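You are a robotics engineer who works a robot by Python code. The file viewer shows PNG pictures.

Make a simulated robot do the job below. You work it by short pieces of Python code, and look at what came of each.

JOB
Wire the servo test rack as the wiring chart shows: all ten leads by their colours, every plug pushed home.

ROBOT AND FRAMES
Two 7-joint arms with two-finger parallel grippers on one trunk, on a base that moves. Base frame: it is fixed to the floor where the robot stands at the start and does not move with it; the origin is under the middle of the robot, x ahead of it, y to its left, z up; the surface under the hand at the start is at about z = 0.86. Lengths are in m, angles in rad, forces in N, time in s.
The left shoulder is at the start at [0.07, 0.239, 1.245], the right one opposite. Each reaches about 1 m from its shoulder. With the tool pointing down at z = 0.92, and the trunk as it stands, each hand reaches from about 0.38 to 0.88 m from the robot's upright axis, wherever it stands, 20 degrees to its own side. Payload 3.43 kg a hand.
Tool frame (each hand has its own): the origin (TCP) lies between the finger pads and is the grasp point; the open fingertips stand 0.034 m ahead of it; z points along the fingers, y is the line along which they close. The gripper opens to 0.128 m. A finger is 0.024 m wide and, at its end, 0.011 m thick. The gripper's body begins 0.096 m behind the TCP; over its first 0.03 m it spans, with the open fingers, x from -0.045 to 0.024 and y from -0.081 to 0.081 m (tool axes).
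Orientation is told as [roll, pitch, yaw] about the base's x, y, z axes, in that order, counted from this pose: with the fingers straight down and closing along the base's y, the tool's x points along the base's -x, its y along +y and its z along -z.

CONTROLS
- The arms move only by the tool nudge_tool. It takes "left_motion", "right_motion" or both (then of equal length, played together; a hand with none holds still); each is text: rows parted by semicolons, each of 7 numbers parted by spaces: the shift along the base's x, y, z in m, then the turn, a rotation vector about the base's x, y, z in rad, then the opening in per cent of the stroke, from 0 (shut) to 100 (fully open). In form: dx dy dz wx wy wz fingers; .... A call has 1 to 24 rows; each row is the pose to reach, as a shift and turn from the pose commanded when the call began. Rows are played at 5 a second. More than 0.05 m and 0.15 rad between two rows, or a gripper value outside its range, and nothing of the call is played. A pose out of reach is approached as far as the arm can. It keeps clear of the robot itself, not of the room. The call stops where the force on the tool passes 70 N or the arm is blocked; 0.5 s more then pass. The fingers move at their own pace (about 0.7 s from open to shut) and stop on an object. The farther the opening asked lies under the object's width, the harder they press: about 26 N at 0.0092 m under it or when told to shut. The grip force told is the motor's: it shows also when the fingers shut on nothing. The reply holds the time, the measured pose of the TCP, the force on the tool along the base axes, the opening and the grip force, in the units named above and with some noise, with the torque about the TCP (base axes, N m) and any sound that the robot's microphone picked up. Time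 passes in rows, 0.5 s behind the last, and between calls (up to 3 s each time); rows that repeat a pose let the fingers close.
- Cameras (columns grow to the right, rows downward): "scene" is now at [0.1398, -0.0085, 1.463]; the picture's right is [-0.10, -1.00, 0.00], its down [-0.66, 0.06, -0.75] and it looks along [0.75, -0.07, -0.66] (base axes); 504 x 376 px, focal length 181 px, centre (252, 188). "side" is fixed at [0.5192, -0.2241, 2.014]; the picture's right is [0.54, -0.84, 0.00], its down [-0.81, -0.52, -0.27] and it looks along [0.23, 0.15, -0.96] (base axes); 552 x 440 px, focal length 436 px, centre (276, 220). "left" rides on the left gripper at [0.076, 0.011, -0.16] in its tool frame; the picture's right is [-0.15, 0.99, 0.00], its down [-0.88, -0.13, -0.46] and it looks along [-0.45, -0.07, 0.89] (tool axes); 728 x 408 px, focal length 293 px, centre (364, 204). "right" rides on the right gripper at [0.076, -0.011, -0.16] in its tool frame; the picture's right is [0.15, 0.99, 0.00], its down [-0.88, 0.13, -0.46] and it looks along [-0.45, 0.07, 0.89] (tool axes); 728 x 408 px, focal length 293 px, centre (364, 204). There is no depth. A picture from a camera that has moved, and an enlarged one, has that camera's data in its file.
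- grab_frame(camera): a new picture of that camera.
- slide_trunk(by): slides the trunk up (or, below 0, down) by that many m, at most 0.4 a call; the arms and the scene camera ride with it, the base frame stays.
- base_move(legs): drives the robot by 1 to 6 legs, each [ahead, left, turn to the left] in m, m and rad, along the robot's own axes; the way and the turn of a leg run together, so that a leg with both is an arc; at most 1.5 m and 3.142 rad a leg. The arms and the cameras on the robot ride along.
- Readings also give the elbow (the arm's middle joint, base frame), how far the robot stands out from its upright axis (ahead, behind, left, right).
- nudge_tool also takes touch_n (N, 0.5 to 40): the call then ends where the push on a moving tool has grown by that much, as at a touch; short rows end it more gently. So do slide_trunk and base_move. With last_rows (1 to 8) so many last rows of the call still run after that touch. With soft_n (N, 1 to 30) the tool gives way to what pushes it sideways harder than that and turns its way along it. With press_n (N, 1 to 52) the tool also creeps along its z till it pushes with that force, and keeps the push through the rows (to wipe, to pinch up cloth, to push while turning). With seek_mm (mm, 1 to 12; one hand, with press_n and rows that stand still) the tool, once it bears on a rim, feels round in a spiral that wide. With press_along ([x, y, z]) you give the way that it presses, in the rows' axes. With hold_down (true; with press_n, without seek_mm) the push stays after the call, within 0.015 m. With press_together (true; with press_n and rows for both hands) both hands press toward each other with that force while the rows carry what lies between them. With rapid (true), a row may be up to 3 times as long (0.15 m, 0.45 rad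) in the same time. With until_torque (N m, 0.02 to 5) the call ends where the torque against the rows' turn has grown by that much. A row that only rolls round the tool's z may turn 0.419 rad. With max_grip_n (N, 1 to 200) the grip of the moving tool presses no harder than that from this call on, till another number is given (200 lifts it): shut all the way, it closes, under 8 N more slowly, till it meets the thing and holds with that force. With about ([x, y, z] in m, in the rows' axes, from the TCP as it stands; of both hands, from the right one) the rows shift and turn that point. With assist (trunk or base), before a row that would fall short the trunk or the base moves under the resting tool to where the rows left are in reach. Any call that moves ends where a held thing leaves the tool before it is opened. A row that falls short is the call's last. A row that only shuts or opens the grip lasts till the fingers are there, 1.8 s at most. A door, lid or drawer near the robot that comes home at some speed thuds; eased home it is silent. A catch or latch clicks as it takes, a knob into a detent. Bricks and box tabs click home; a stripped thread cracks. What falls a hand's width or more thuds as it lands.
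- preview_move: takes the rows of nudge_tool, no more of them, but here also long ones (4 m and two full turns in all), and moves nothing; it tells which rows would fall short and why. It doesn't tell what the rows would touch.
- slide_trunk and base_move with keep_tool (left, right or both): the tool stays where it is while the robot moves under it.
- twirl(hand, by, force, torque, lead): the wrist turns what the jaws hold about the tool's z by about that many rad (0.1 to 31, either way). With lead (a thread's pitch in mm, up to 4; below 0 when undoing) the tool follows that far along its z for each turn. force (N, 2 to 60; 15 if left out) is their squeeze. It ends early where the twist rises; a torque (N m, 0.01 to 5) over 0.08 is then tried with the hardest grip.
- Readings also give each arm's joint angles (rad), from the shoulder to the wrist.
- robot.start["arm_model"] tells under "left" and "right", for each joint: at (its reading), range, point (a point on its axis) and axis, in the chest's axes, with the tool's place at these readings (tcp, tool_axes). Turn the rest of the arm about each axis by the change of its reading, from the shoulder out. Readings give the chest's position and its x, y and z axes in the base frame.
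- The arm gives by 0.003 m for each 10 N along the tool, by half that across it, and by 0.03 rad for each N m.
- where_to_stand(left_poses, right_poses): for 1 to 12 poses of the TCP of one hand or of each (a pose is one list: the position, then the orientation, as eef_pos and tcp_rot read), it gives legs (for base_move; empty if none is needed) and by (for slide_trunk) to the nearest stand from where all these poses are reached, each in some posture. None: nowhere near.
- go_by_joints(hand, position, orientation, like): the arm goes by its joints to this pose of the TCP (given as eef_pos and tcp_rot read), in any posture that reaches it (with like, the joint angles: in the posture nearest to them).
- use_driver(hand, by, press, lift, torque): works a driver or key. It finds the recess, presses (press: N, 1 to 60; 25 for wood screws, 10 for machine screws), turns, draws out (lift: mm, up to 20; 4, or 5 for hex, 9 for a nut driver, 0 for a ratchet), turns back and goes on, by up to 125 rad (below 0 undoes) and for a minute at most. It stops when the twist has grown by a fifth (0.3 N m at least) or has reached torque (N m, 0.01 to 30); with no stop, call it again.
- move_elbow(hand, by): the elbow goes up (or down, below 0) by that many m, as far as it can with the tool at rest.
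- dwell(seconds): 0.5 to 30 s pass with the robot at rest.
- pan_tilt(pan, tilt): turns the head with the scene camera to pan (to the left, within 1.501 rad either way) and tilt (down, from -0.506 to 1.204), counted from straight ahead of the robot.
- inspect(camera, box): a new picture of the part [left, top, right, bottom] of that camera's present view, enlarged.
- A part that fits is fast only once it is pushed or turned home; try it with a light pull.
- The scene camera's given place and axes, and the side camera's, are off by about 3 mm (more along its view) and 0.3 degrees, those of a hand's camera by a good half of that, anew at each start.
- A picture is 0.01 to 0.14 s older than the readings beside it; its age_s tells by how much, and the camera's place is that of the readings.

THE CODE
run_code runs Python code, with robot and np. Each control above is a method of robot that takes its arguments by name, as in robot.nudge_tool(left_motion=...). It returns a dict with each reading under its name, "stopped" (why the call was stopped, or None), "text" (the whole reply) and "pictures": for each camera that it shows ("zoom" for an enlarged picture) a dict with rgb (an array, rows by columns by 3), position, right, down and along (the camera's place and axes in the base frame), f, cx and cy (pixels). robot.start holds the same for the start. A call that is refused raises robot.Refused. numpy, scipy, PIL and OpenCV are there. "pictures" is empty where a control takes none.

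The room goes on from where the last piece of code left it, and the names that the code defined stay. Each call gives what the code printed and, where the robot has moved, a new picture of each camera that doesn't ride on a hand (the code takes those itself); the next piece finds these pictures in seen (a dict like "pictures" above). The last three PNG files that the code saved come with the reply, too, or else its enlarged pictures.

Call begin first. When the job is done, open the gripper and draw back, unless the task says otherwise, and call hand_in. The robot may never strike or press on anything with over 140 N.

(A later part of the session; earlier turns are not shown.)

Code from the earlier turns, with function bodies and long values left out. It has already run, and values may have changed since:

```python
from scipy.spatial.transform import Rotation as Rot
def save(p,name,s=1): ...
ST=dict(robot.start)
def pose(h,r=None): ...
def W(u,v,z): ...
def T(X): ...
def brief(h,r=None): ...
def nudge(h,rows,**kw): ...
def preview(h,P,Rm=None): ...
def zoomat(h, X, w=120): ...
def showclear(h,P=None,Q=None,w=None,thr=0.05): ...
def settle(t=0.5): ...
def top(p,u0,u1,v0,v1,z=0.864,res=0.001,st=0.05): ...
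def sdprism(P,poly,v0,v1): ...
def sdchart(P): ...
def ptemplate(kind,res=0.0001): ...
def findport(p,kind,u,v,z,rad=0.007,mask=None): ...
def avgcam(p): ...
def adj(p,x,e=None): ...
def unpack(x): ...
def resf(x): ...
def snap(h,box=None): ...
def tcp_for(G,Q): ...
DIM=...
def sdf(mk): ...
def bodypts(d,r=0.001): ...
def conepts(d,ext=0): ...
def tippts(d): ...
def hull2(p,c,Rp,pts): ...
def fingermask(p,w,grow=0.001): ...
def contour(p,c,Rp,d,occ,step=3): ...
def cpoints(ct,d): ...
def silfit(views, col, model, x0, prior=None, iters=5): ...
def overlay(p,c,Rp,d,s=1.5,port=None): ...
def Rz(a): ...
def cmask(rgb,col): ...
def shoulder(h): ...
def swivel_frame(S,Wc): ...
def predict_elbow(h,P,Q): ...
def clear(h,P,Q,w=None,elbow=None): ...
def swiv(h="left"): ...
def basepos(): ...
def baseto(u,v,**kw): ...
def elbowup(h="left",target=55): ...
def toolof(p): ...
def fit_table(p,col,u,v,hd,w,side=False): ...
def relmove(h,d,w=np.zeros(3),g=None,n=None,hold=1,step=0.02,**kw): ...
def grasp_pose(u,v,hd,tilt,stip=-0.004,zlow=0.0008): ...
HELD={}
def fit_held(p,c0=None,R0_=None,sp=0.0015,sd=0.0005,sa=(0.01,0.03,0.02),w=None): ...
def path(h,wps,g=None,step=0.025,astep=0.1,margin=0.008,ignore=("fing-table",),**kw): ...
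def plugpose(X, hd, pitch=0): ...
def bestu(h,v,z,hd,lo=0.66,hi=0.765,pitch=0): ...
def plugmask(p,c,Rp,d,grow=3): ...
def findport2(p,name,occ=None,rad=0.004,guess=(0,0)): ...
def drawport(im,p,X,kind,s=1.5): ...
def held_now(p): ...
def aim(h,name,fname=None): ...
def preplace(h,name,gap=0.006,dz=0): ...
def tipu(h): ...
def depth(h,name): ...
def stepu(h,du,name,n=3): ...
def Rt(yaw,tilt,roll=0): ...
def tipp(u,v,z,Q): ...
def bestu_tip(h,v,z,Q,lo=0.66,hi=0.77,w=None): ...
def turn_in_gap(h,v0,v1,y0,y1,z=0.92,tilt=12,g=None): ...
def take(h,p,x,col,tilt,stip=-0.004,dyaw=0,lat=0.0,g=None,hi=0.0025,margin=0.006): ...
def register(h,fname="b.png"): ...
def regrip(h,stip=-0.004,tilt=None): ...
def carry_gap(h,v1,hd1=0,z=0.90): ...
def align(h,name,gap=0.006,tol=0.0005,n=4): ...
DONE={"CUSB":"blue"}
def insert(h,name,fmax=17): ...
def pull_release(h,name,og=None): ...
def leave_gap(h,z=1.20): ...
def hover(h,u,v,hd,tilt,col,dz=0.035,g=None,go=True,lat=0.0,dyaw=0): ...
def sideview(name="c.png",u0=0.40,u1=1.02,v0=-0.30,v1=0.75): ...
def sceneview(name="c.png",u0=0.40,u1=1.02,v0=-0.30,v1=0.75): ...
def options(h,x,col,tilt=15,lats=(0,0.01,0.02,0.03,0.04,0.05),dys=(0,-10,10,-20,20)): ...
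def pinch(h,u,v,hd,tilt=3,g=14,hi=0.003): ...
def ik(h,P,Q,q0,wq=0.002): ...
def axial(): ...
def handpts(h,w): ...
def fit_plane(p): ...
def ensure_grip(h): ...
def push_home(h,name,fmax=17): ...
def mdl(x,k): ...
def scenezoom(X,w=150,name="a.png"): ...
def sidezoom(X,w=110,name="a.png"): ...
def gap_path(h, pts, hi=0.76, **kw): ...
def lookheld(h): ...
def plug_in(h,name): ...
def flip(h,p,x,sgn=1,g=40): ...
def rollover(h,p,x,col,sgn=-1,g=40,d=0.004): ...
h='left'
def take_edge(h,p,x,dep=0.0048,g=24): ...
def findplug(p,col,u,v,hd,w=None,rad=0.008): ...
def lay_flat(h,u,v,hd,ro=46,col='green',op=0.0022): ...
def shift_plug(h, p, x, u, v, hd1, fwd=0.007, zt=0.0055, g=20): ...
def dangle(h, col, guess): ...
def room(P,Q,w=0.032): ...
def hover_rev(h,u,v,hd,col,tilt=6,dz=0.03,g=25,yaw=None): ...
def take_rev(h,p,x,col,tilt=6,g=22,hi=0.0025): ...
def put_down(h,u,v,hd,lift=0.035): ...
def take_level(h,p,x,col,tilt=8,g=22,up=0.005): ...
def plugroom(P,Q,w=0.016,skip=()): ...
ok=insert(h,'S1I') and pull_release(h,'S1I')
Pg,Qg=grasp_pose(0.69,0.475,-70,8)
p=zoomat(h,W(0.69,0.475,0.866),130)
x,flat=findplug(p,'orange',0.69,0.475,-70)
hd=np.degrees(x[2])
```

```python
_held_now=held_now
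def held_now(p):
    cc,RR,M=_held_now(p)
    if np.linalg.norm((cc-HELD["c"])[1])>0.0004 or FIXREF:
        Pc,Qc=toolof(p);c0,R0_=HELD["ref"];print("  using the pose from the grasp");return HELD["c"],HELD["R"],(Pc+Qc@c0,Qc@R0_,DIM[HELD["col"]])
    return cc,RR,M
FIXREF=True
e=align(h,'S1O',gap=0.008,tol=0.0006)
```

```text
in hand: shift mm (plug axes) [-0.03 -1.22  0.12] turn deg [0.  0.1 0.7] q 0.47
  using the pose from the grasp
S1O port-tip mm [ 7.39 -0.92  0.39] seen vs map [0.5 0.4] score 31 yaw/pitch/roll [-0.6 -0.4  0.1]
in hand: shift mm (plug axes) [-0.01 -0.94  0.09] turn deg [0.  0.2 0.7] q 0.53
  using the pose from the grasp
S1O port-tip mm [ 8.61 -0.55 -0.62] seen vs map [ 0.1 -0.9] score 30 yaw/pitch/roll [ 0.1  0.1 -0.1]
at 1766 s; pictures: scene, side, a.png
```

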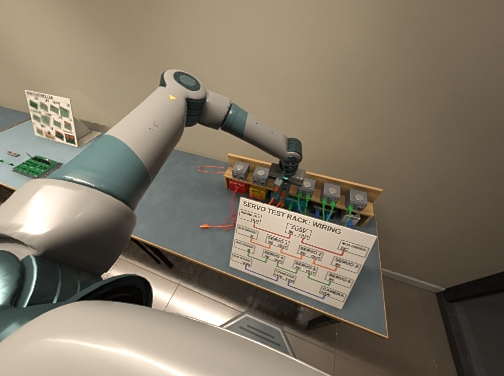

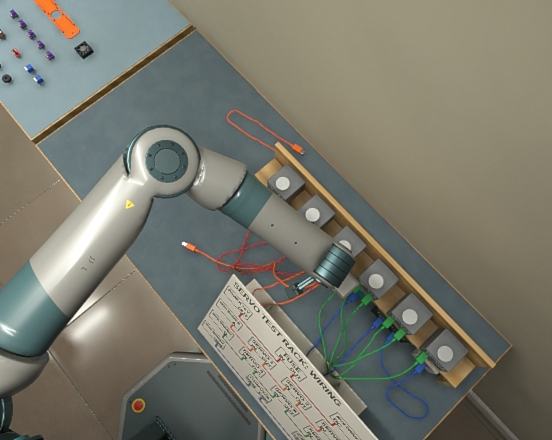

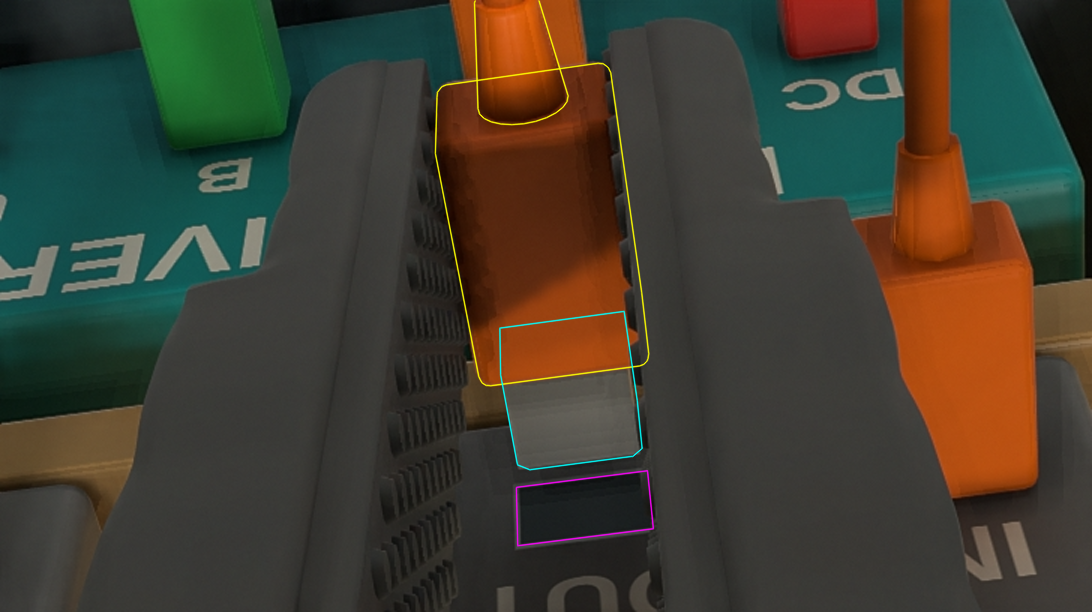

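```python
FIXREF=False
ok=insert(h,'S1O') and pull_release(h,'S1O');print(ok)
if ok:
    path(h,[tipp(0.745,-0.044,1.07,Rt(0,8)),tipp(0.73,0.05,1.11,Rt(0,3)),tipp(0.64,0.26,1.02,Rt(0,0))],margin=0.012);settle()
    p=snap(h);save(p,'a.png',1.5);z=sideview('c.png',v0=-0.2,v1=0.72)
```

```text
first stop: depth 5.0 F [-3.8 -0.5  1.8]
  du 0.0015 depth 5.2 F [-5.2 -0.1  2.1]
  du 0.0015 depth 5.5 F [-6.2 -1.2  2.1]
  du 0.0015 depth 7.6 F [-8.   1.3  1.4]
  du 0.0015 depth 7.4 F [-10.    0.9   3.5]
  du 0.0015 depth 10.1 F [-7.8 -1.1  1.7]
  | heard: snap
  du 0.0015 depth 11.2 F [-8.2 -0.4  1.3]
  du 0.0012 depth 11.7 F [-9.3  1.   3.8]
  du 0.0012 depth 12.7 F [-13.    0.6   3. ]
  du -0.003 depth 12.7 F [-6.9  0.4  2.9]
  du -0.003 depth 12.6 F [ 0.6 -2.  -1.2]
  du -0.0012 depth 12.7 F [ 3.7 -1.4 -0.9]
  du 0.001 depth 12.7 F [ 2.5 -1.4 -0.3]
pull test 12.7 12.7 True
True
left T [0.6386 0.2577 1.0529] yaw/roll/tilt [ 0.1 -0.3 -0.1] F [ 0.1  0.7 -0.2] w 0.023 gf 0.1 elb [0.425 0.48  1.434] q [ 1.75  1.02 -2.15  1.95  1.5  -1.14  0.91] stop: None
at 1785 s; pictures: scene, side, b.png, a.png, c.png
```

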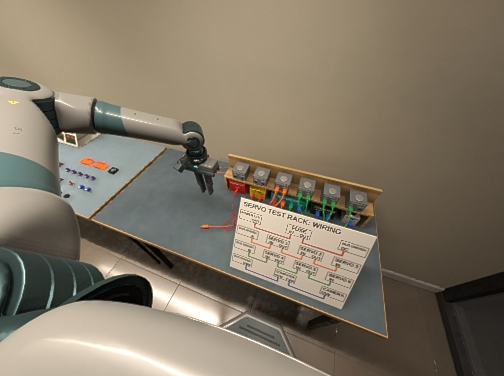

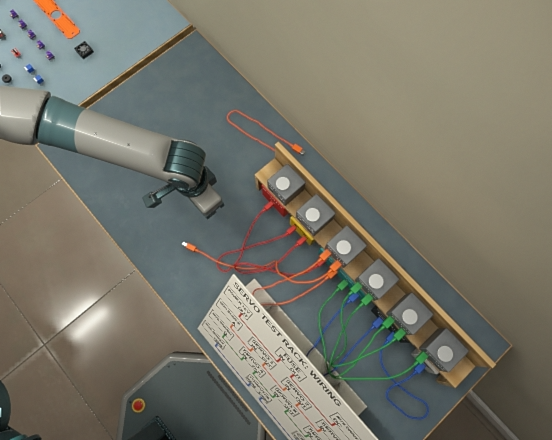

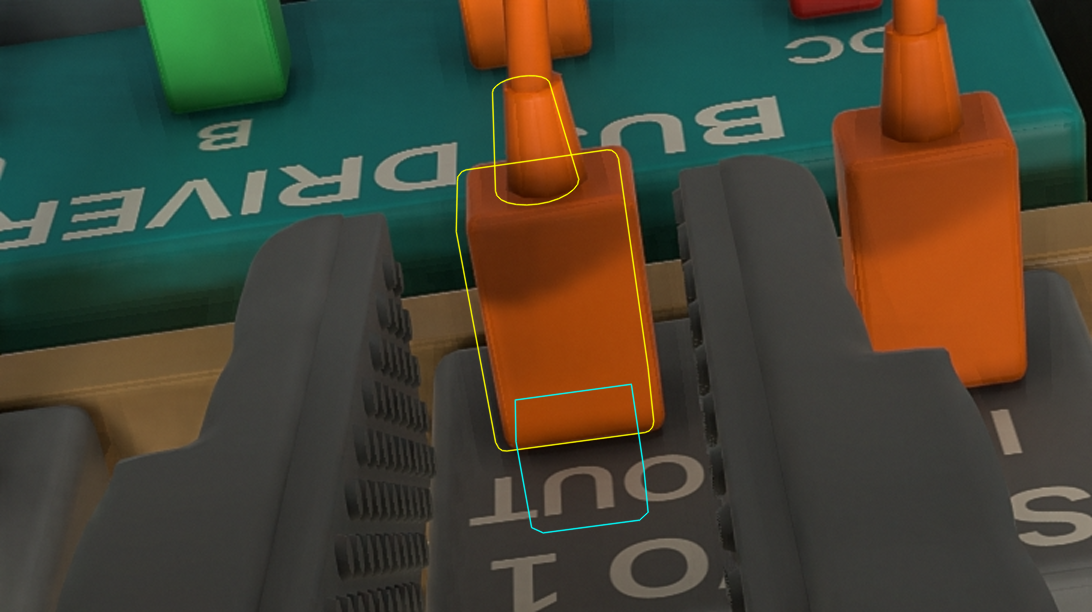

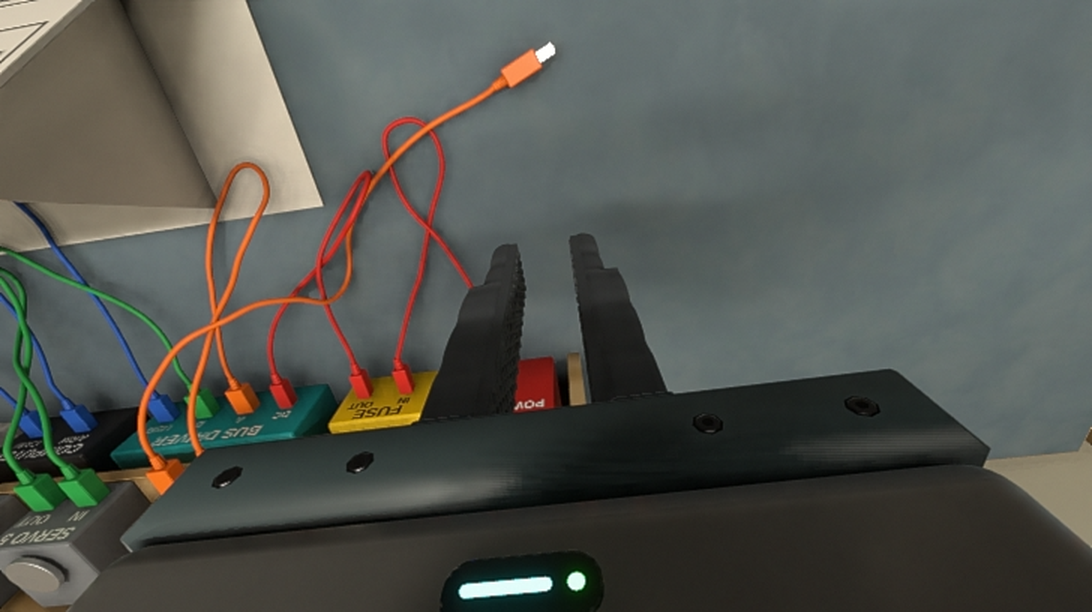

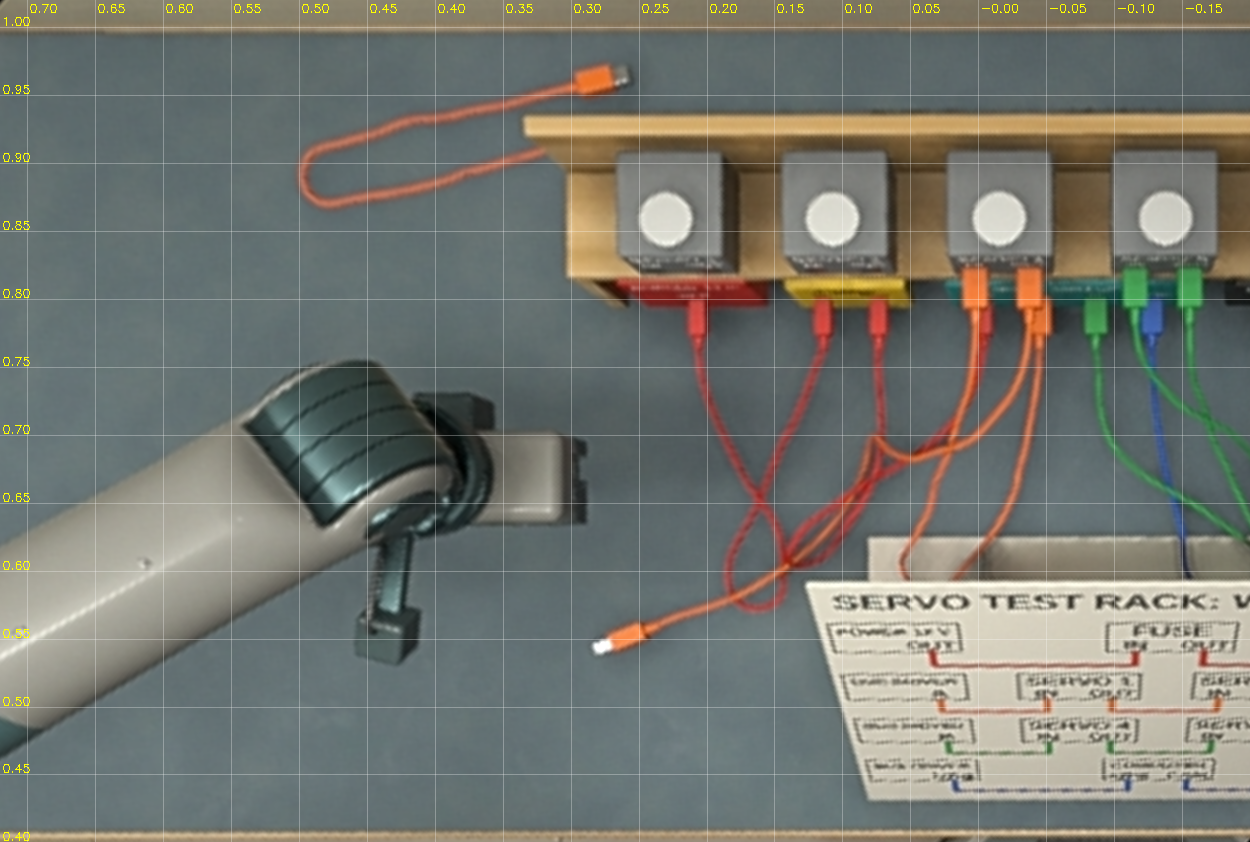

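```python
baseto(0.09,-0.06,keep_tool='left')
path(h,[tipp(0.56,0.26,0.95,Rt(-72,5))],g=22,margin=0.012)
p,x,flat=hover_rev(h,0.55,0.253,108,'orange',tilt=0,dz=0.035,g=22);print(flat)
if not flat:
    xr=np.r_[x[:2],x[2]-np.pi]
    take_edge(h,p,xr,dep=0.0034,g=20);assert ST[h+"_gripper_width"]>0.010
    t,lean=lay_flat(h,0.59,0.275,-80)
    path(h,[tipp(t[0]-0.002,t[1],0.905,Rt(-80,5))],g=25);settle()
    p=zoomat(h,W(t[0]-0.004,t[1]-0.004,0.868),170);x,flat=findplug(p,'orange',t[0]-0.004,t[1]-0.004,103)
```

```text
base (array([ 0.0914, -0.0578]), np.float64(0.0015260340591210508)) None
left T [0.559  0.2619 0.9836] yaw/roll/tilt [-72.   -0.3   4.9] F [-0.1  0.2  0.1] w 0.028 gf 0.0 elb [0.408 0.528 1.398] q [ 1.64  1.01 -2.23  2.1   1.28 -0.95 -0.11] stop: None
left T [0.5515 0.2525 0.9304] yaw/roll/tilt [-72.    0.3   0.1] F [-0.  -0.3  0.3] w 0.028 gf 0.0 elb [0.431 0.508 1.356] q [ 1.45  0.94 -2.15  2.04  1.14 -1.01 -0.  ] stop: None
flat [0.5533 0.2531] 109.1 q 0.31
side [0.5519 0.2541] 111.7 q 0.86
False
dz -0.0005 None
left T [0.5522 0.2536 0.9056] yaw/roll/tilt [-68.4  -0.3  -0.2] F [0.8 0.1 0.6] w 0.0119 gf 25.9 elb [0.435 0.503 1.34 ] q [ 1.4   0.92 -2.14  1.99  1.13 -0.99  0.04] stop: None
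left T [0.5653 0.2708 0.9072] yaw/roll/tilt [-79.5  46.4   0.4] F [-0.3 -0.1  0.2] w 0.0118 gf 26.2 elb [0.373 0.519 1.26 ] q [ 1.04  0.98 -2.13  2.2  -0.2  -1.34  0.5 ] stop: None
  | stopped in row 9 (left hand): the force on the tool changed by as much as was asked; the commanded pose now lies on the row's line, as far along as the tool got
tip [0.5896 0.2752 0.8724] True finger alone would touch at 0.8716
left T [0.5375 0.266  0.9262] yaw/roll/tilt [-80.   46.3   0.6] F [-0.9 -0.1 -1. ] w 0.0144 gf 0.0 elb [0.364 0.531 1.261] q [ 1.03  1.02 -2.14  2.3  -0.22 -1.4   0.48] stop: None
left T [0.5891 0.2777 0.9394] yaw/roll/tilt [-80.1  -0.1   4.4] F [ 0.4 -0.3  0.9] w 0.0321 gf 0.0 elb [0.416 0.523 1.364] q [ 1.48  0.99 -2.12  1.93  1.3  -0.94 -0.37] stop: None
flat [0.5996 0.2753] 95.4 q 0.35
side [0.5984 0.2766] 98.0 q 0.76
at 1810 s; pictures: scene, side, a.png
```

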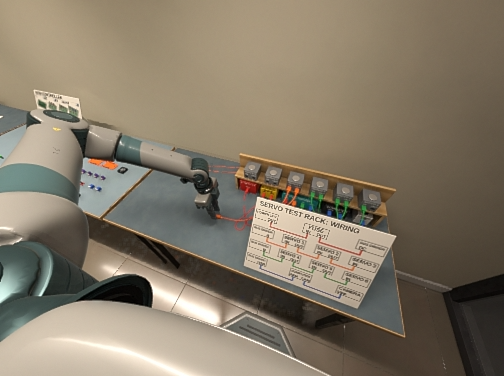

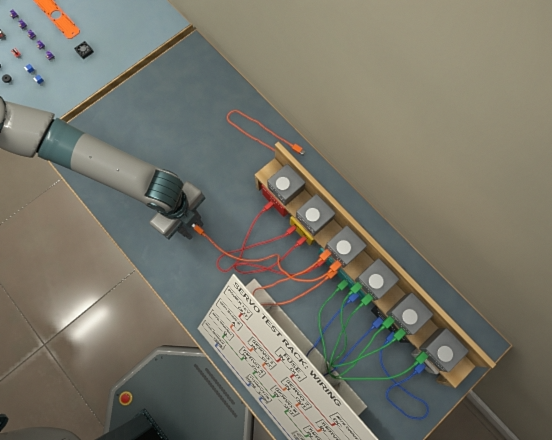

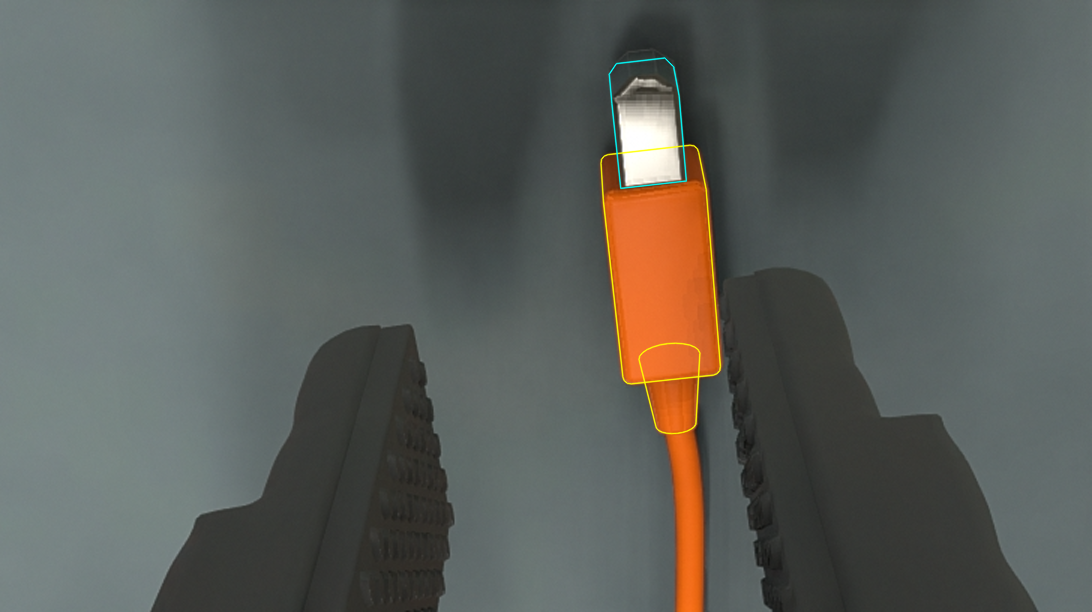

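```python
brief(h);print(DONE)
p=zoomat(h,W(0.598,0.277,0.868),150);x,flat=findplug(p,'orange',0.598,0.277,98)
for (u,v,yw) in [(0.59,0.275,-80),(0.57,0.27,-65),(0.555,0.265,-60),(0.57,0.28,-55)]:
    Q=Rt(yw,0,-46);P,_=tipp(u,v,0.873,Q);lean=-Q[:,2].copy();lean[2]=0;lean/=np.linalg.norm(lean)
    print((u,v,yw),room(P,Q,0.015),room(P+0.028*lean,Q,0.015));preview(h,P+0.028*lean,Q)
```

```text
left T [0.589  0.2779 0.9391] yaw/roll/tilt [-80.1  -0.1   4.4] F [-0.   0.5 -0.3] w 0.0321 gf 0.1 elb [0.414 0.522 1.363] q [ 1.48  0.99 -2.12  1.93  1.29 -0.94 -0.37] stop: None
{'CUSB': 'blue', 'CAM': 'blue', 'PWR': 'red', 'FIN': 'red', 'ARM': 'blue', 'USB': 'blue', 'DC': 'red', 'FOUT': 'red', 'B': 'green', 'S4I': 'green', 'S5O': 'green', 'S6I': 'green', 'S5I': 'green', 'S4O': 'green', 'A': 'orange', 'S1I': 'orange', 'S1O': 'orange'}
flat [0.6004 0.2723] 98.1 q 0.52
side [0.5983 0.2766] 98.1 q 0.67
(0.59, 0.275, -80) (0.007, 'body-rack') (0.005, 'body-rack')
every row is in reach
(0.57, 0.27, -65) (0.06, 'body-rack') (0.059, 'neck-rack')
every row is in reach
(0.555, 0.265, -60) (0.082, 'body-rack') (0.079, 'neck-rack')
every row is in reach
(0.57, 0.28, -55) (0.097, 'body-rack') (0.088, 'body-rack')
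every row is in reach
at 1810 s; pictures: scene, side, a.png
```

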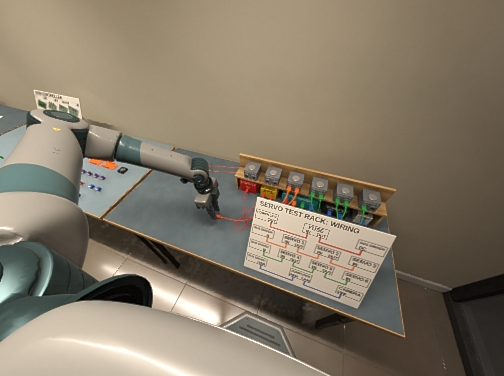

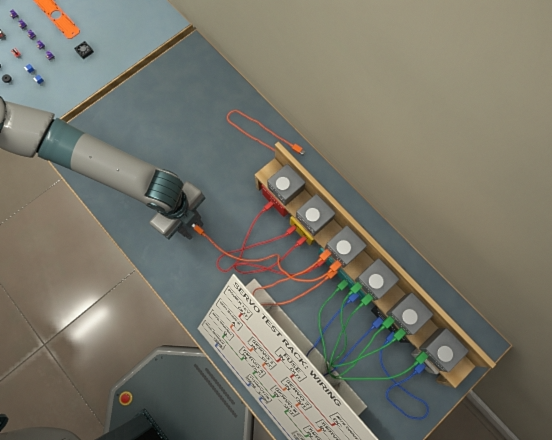

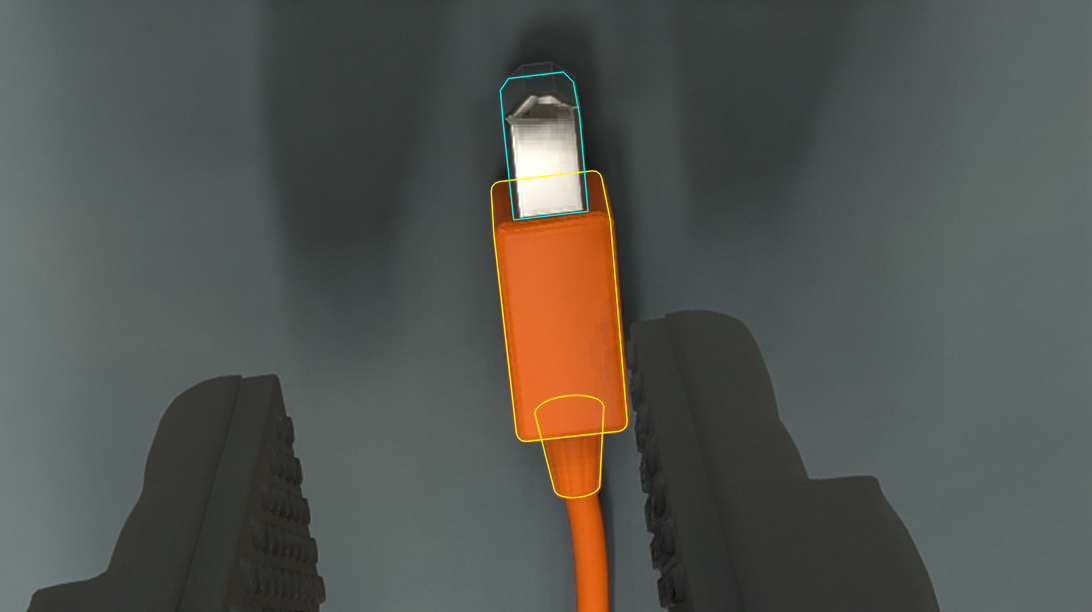

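```python
xr=np.r_[x[:2],x[2]-np.pi]
take_edge(h,p,xr,dep=0.0034,g=20);assert ST[h+"_gripper_width"]>0.010
t,lean=lay_flat(h,0.573,0.272,-67,ro=-46)
path(h,[tipp(t[0]+0.003,t[1],0.905,Rt(-70,5))],g=25);settle()
p=zoomat(h,W(t[0]+0.004,t[1],0.868),190);x,flat=findplug(p,'orange',t[0]+0.004,t[1],108);print(flat)
```

```text
dz -0.0013 None
left T [0.5978 0.2781 0.9053] yaw/roll/tilt [-81.7   0.1   0.3] F [ 0.1 -0.4  0.5] w 0.0118 gf 26.4 elb [0.438 0.501 1.344] q [ 1.42  0.91 -2.13  1.85  1.24 -0.95 -0.35] stop: None
left T [0.5944 0.2824 0.9059] yaw/roll/tilt [-66.9 -46.   -0.1] F [-0.2  0.3  0.1] w 0.0117 gf 26.2 elb [0.489 0.423 1.276] q [ 1.23  0.67 -1.96  1.04  2.18 -1.54 -0.96] stop: None
  | stopped in row 9 (left hand): the force on the tool changed by as much as was asked; the commanded pose now lies on the row's line, as far along as the tool got
tip [0.5728 0.2707 0.8719] True finger alone would touch at 0.8716
left T [0.621  0.2911 0.9259] yaw/roll/tilt [-66.8 -46.   -0.2] F [-1.1  0.2  0.1] w 0.0148 gf 0.1 elb [0.498 0.413 1.278] q [ 1.24  0.64 -1.92  0.93  2.17 -1.63 -1.  ] stop: None
left T [0.575  0.2746 0.9413] yaw/roll/tilt [-70.   -0.1   5. ] F [ 0.3 -0.   0.4] w 0.0326 gf 0.0 elb [0.403 0.53  1.355] q [ 1.44  1.02 -2.08  1.98  1.24 -0.95 -0.15] stop: None
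flat [0.569  0.2654] 108.7 q 0.33
side [0.5678 0.2664] 111.2 q 0.84
False
at 1829 s; pictures: scene, side, a.png
```

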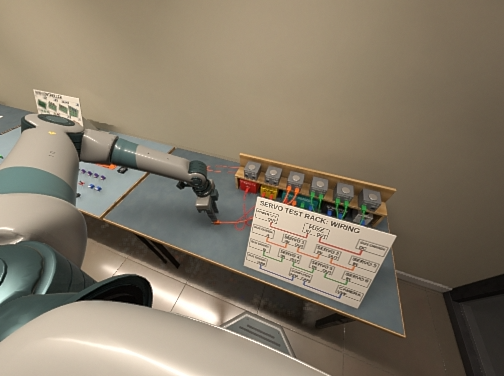

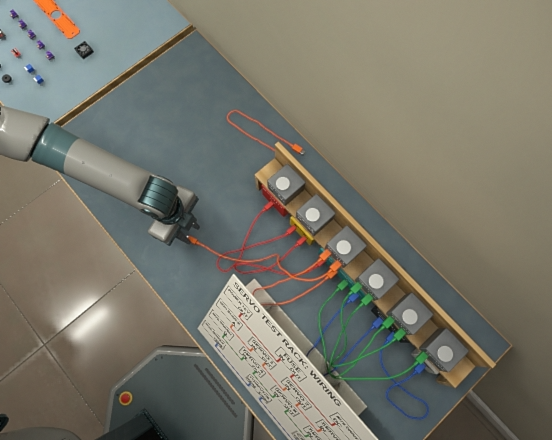

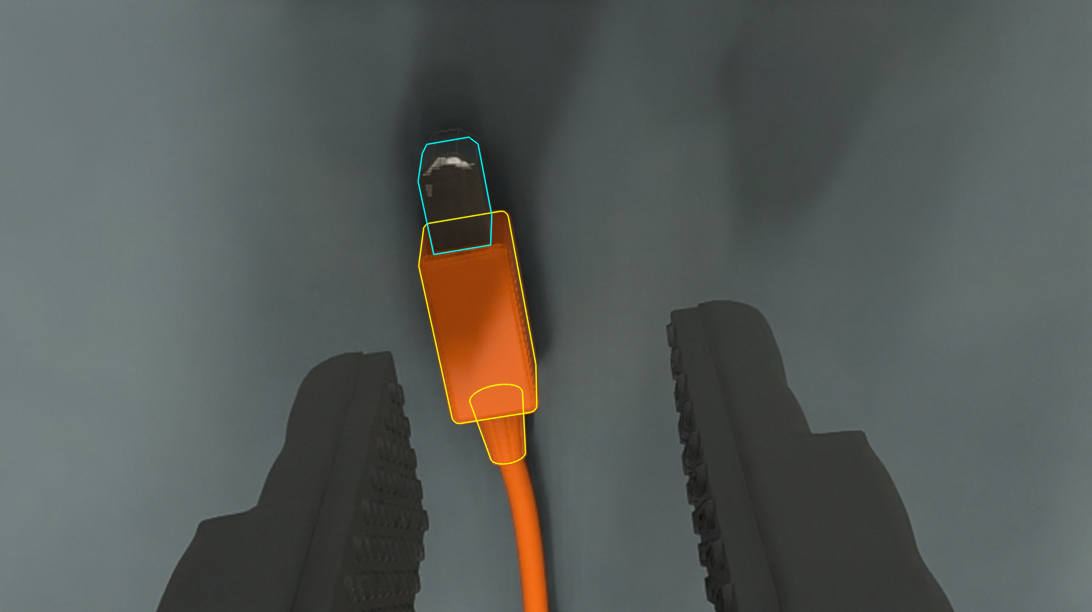

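```python
def lay_flat2(h,u,v,hd,ro=46):
    Q=Rt(hd,0,ro);sg=np.sign(ro)
    P0,Q0=pose(h);t0=T(P0+0.034*Q0[:,2])
    path(h,[tipp(t0[0],t0[1],max(t0[2],0.892),Q0),tipp(u,v,0.892,Rt(hd,0)),tipp(u,v,0.892,Q),tipp(u,v,0.882,Q)]);settle()
    r=nudge(h,[[0,0,-0.0015*k,0,0,0,0] for k in range(1,11)],touch_n=2)
    P,Qm=pose(h);tip0=P+0.034*Qm[:,2];print("tip",np.round(T(tip0),4));assert r["stopped"]
    lean=-Q[:,2].copy();lean[2]=0;lean/=np.linalg.norm(lean);Z=np.array([0,0,1.]);op=0.0146;g=op/0.00128
    z0=np.clip(tip0[2]-0.8593,0.0123,0.0138)      # tip height over the table at the touch
    a=np.radians(abs(ro));E0=np.array([-0.00605*np.cos(a),z0+0.00605*np.sin(a)])
    rows=[[0,0,0.0004,0,0,0,g]]*3
    for s in np.linspace(0,1,13)[1:]:
        th=np.radians(abs(ro)+(90-abs(ro))*s);ph=np.radians(abs(ro)+(18-abs(ro))*s);l=0.0118-0.0025*s
        E=0.0125*np.array([-np.cos(th),np.sin(th)])+l*np.array([np.sin(th),np.cos(th)])+[0.0002+E0[0],-0.0008*s]
        c=E-op/2*np.array([-np.cos(ph),np.sin(ph)]);c[1]=max(c[1],(op/2+0.011)*np.sin(ph)+0.0002)
        Qk=Rt(hd,0,sg*np.degrees(ph));d=lean*c[0]+Z*(c[1]-z0)-0.034*(Qk[:,2]-Q[:,2])
        rows.append(list(d)+list(Rot.from_matrix(Qk@Q.T).as_rotvec())+[g])
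    rows+=[rows[-1]]*4
    r=nudge(h,rows,touch_n=12);brief(h)
    return T(tip0),lean
xr=np.r_[x[:2],x[2]-np.pi]
take_edge(h,p,xr,dep=0.003,g=20);assert ST[h+"_gripper_width"]>0.010
t,lean=lay_flat2(h,0.58,0.272,-76,46)
settle(2);P,Q=pose(h);save(zoomat(h,P+0.036*Q[:,2],170),'b.png',1.5)
relmove(h,[0,0,0.012],step=0.002);relmove(h,[0,0,0.015])
path(h,[tipp(t[0]-0.003,t[1],0.905,Rt(-76,5))],g=25);settle()
p=zoomat(h,W(t[0]-0.003,t[1],0.868),190);x,flat=findplug(p,'orange',t[0]-0.003,t[1],104);print(flat)
```

```text
dz -0.0026 None
left T [0.5673 0.2662 0.9044] yaw/roll/tilt [-69.   -0.2   0. ] F [-0.5  0.2  1.8] w 0.0121 gf 26.1 elb [0.43  0.509 1.336] q [ 1.4   0.93 -2.12  1.94  1.17 -0.98 -0.04] stop: None
left T [0.557  0.2675 0.9046] yaw/roll/tilt [-75.6  46.2   0.3] F [-0.6  0.7 -1. ] w 0.012 gf 26.3 elb [0.382 0.51  1.25 ] q [ 1.02  0.95 -2.11  2.2  -0.17 -1.43  0.55] stop: None
  | stopped in row 9 (left hand): the force on the tool changed by as much as was asked; the commanded pose now lies on the row's line, as far along as the tool got
tip [0.5813 0.2733 0.8718]
  | stopped in row 2 (left hand): the force on the tool changed by as much as was asked; the commanded pose now lies on the row's line, as far along as the tool got
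left T [0.556  0.2666 0.8971] yaw/roll/tilt [-75.8  46.2   0.1] F [1.  0.9 0.9] w 0.0151 gf 0.1 elb [0.384 0.509 1.248] q [ 1.02  0.94 -2.13  2.18 -0.18 -1.42  0.56] stop: stopped in row 2 (left hand): the force on the tool changed by as much as was asked; the commanded pose now lies on the row's line, as far along as the tool got
left T [0.5758 0.2756 0.9387] yaw/roll/tilt [-75.8   0.2   4.9] F [ 0.3 -0.1 -0.6] w 0.0321 gf 0.1 elb [0.414 0.525 1.369] q [ 1.49  1.   -2.17  1.97  1.25 -0.91 -0.24] stop: None
flat [0.5875 0.2728] 101.3 q 0.39
side [0.5863 0.2741] 103.7 q 0.8
False
at 1847 s; pictures: scene, side, b.png, a.png
```

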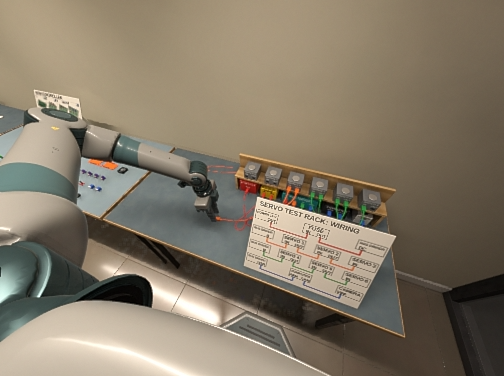

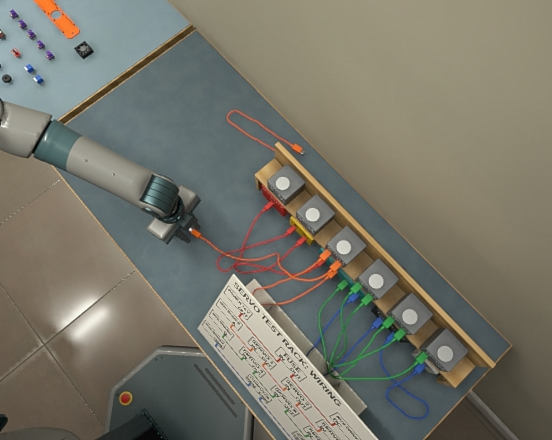

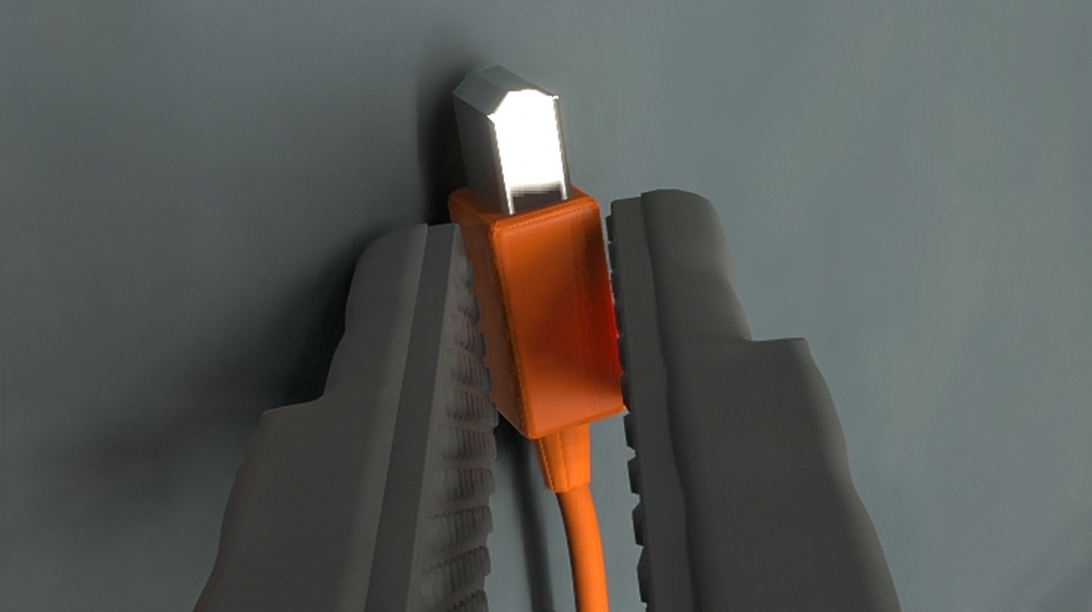

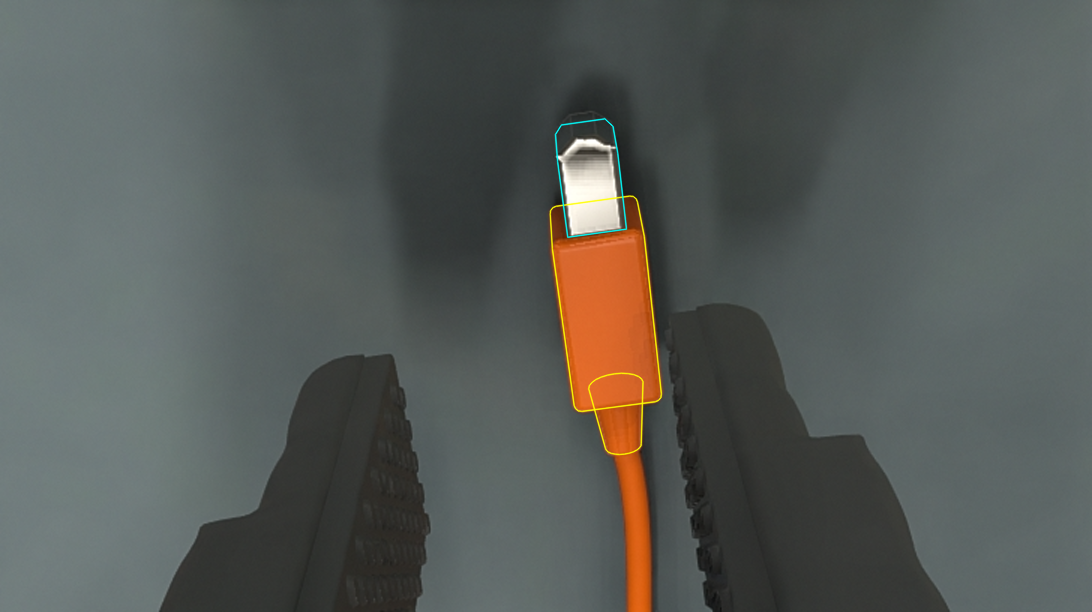

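```python
def meanpos(h,n=6):
    ps=[]
    for i in range(n): settle();ps.append(pose(h)[0])
    return np.mean(ps,0)
def take_edge(h,p,x,dep=0.0034,g=20):
    hd=np.degrees(x[2]);Qg=Rt(hd,0);Pg=W(x[0],x[1],0.8593+0.0157-dep)-0.034*Qg[:,2];Pc,Qc=toolof(p)
    m_,k=room(Pg,Qg,g*0.00128);assert m_>0.006,(m_,k)
    relmove(h,Pg-Pc+[0,0,0.010],Rot.from_matrix(Qg@Qc.T).as_rotvec(),g=g,hold=2)
    dz=meanpos(h)[2]-Pg[2]
    r=nudge(h,[[0,0,-dz*k/4,0,0,0,g] for k in range(1,5)],touch_n=3);assert not r["stopped"]
    dz=meanpos(h)[2]-Pg[2];print("dz",round(dz,4))
    if abs(dz)>0.0006: relmove(h,[0,0,-dz]);print("dz",round(meanpos(h)[2]-Pg[2],4))
    nudge(h,[[0,0,0,0,0,0,0]]*2);settle();brief(h)
def lay_flat2(h,u,v,hd,ro=46):
    Q=Rt(hd,0,ro);sg=np.sign(ro)
    P0,Q0=pose(h);t0=T(P0+0.034*Q0[:,2])
    path(h,[tipp(t0[0],t0[1],max(t0[2],0.892),Q0),tipp(u,v,0.892,Rt(hd,0)),tipp(u,v,0.892,Q),tipp(u,v,0.882,Q)]);settle()
    r=nudge(h,[[0,0,-0.0015*k,0,0,0,0] for k in range(1,11)],touch_n=2);assert r["stopped"]
    tip0=meanpos(h)+0.034*Q[:,2];print("tip",np.round(T(tip0),4))
    lean=-Q[:,2].copy();lean[2]=0;lean/=np.linalg.norm(lean);Z=np.array([0,0,1.]);op=0.0152;g=op/0.00128
    z0=np.clip(tip0[2]-0.8593,0.0118,0.0145)
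    a=np.radians(abs(ro));E0=np.array([-0.00605*np.cos(a),z0+0.00605*np.sin(a)])
    rows=[[0,0,0.0006,0,0,0,0]]+[[0,0,0.0008,0,0,0,g]]*3
    for s in np.linspace(0,1,14)[1:]:
        th=np.radians(abs(ro)+(90-abs(ro))*s);ph=np.radians(abs(ro)-(abs(ro)-18)*s**0.8);l=0.012-0.0027*s
        E=0.0125*np.array([-np.cos(th),np.sin(th)])+l*np.array([np.sin(th),np.cos(th)])+[0.0002+E0[0],-0.0008*s]
        c=E-op/2*np.array([-np.cos(ph),np.sin(ph)]);c[1]=max(c[1],(op/2+0.011)*np.sin(ph)+0.0002)
        Qk=Rt(hd,0,sg*np.degrees(ph));d=lean*c[0]+Z*(c[1]-z0)-0.034*(Qk[:,2]-Q[:,2])
        rows.append(list(d)+list(Rot.from_matrix(Qk@Q.T).as_rotvec())+[g])
    rows+=[rows[-1]]*3
    r=nudge(h,rows);brief(h)
    return T(tip0),lean
xr=np.r_[x[:2],x[2]-np.pi]
take_edge(h,p,xr,dep=0.0032,g=20);assert ST[h+"_gripper_width"]>0.010
t,lean=lay_flat2(h,0.58,0.272,-76,46)
settle(1);P,Q=pose(h);save(zoomat(h,P+0.036*Q[:,2],170),'b.png',1.5)
```

```text
dz 0.001
dz -0.0004
left T [0.587  0.2742 0.9056] yaw/roll/tilt [-76.3   0.1   0.3] F [-0.1 -0.8  0.5] w 0.0119 gf 25.9 elb [0.439 0.503 1.35 ] q [ 1.44  0.91 -2.17  1.88  1.22 -0.93 -0.21] stop: None
left T [0.5558 0.2649 0.9064] yaw/roll/tilt [-76.3  46.   -0.3] F [ 0.  -0.4 -0.1] w 0.0119 gf 26.0 elb [0.393 0.508 1.255] q [ 1.06  0.93 -2.17  2.21 -0.16 -1.44  0.58] stop: None
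  | stopped in row 9 (left hand): the force on the tool changed by as much as was asked; the commanded pose now lies on the row's line, as far along as the tool got
tip [0.579  0.2717 0.8728]
left T [0.5563 0.2658 0.9026] yaw/roll/tilt [-76.2  18.   -0.1] F [-2.1  0.   5.4] w 0.015 gf 0.0 elb [0.412 0.516 1.322] q [ 1.31  0.96 -2.16  2.13  0.58 -1.07  0.26] stop: None
at 1874 s; pictures: scene, side, b.png
```

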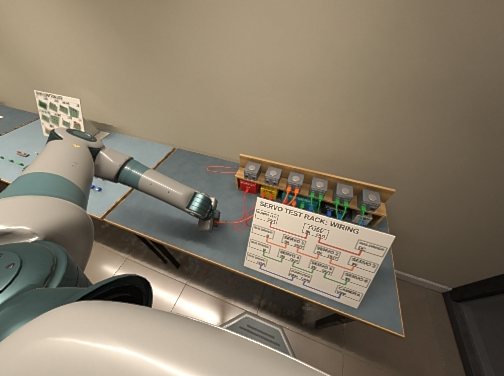

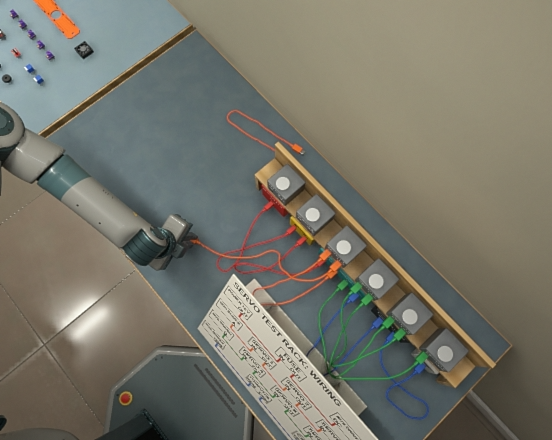

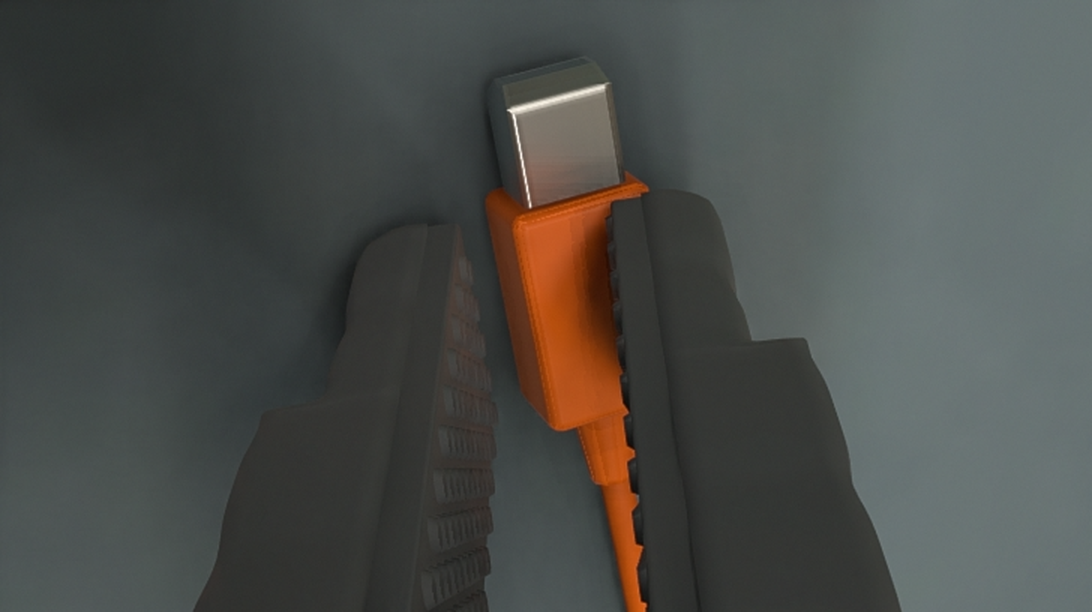

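```python
settle(3)
relmove(h,[0,0,0.012],step=0.001);relmove(h,[0,0,0.015])
path(h,[tipp(t[0]-0.003,t[1],0.905,Rt(-76,5))],g=25);settle()
p=zoomat(h,W(t[0]-0.003,t[1],0.868),190);x,flat=findplug(p,'orange',t[0]-0.003,t[1],104);print(flat)
```

```text
left T [0.5762 0.2747 0.939 ] yaw/roll/tilt [-75.8   0.1   5. ] F [-0.8  0.2  1.2] w 0.0319 gf 0.0 elb [0.413 0.527 1.366] q [ 1.47  1.   -2.13  1.97  1.25 -0.92 -0.26] stop: None
flat [0.5846 0.2715] 106.8 q 0.32
side [0.5853 0.273 ] 103.7 q 0.47
False
at 1883 s; pictures: scene, side, a.png
```

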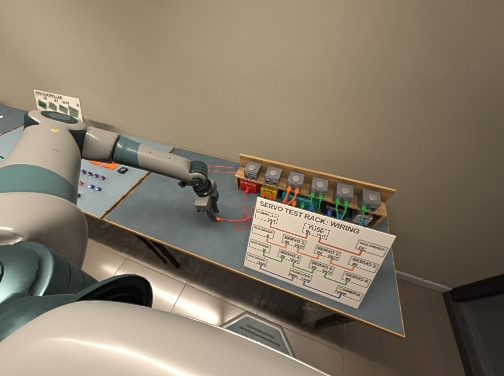

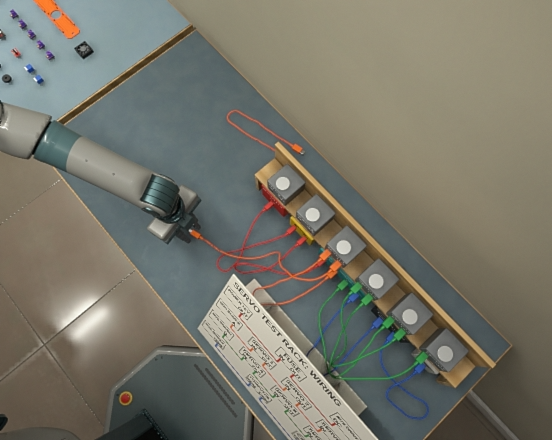

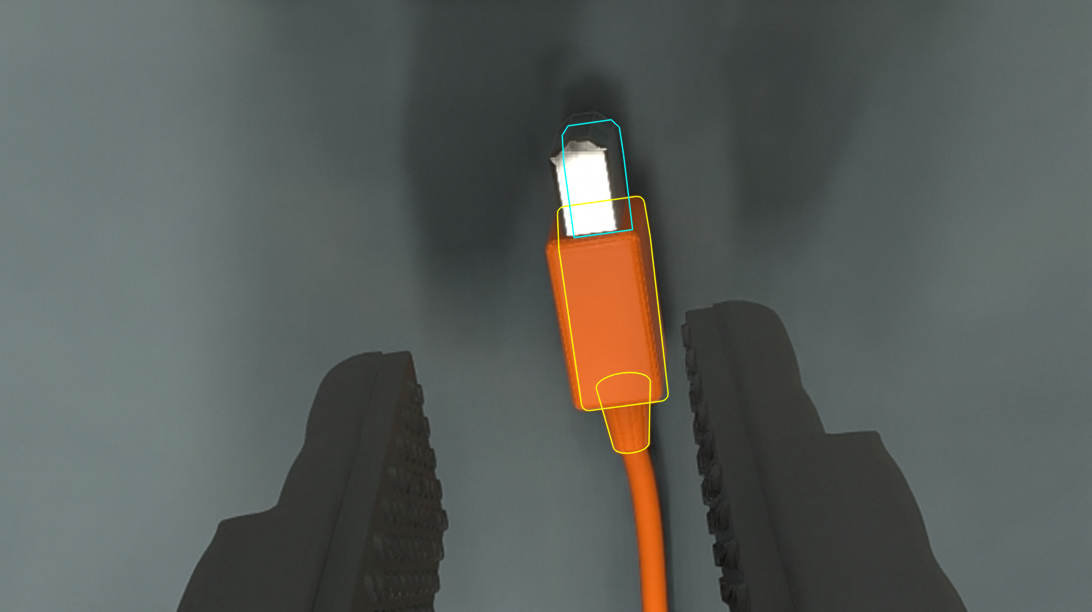

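```python
path(h,[tipp(0.60,0.30,0.97,Rt(-60,5)),tipp(0.72,0.42,0.99,Rt(0,5))],g=14,margin=0.012)
baseto(0.115,0.22,keep_tool='left');elbowup()
Pg,Qg=grasp_pose(0.885,0.485,0,5,stip=0);print(room(Pg,Qg));preview(h,Pg,Qg)
path(h,[(Pg+[0,0,0.07],Qg)],g=14,margin=0.012);settle()
p=snap(h);save(p,'b.png',1.5);save(top(p,0.82,1.0,0.26,0.56,0.862,0.00025,0.02),'a.png')
```

```text
left T [0.7177 0.4208 1.0229] yaw/roll/tilt [-0.3 -0.5  4.7] F [0.2 0.9 1.5] w 0.0182 gf 0.0 elb [0.401 0.53  1.395] q [ 1.55  1.03 -1.96  1.5   1.56 -1.08  0.48] stop: None
base (array([0.113 , 0.2196]), np.float64(0.005526034059121054)) None
swivel 54.7 [ 1.78  0.53 -2.33  1.79  1.52 -0.87  1.23]
(0.129, 'wrist-wall')
every row is in reach
left T [0.8844 0.483  0.9671] yaw/roll/tilt [ 0.2 -0.2  4.7] F [ 0.2 -0.3 -0.5] w 0.0182 gf 0.0 elb [0.582 0.602 1.356] q [ 1.47  0.42 -2.07  0.97  1.77 -1.    0.54] stop: None
at 1897 s; pictures: scene, side, b.png, a.png
```

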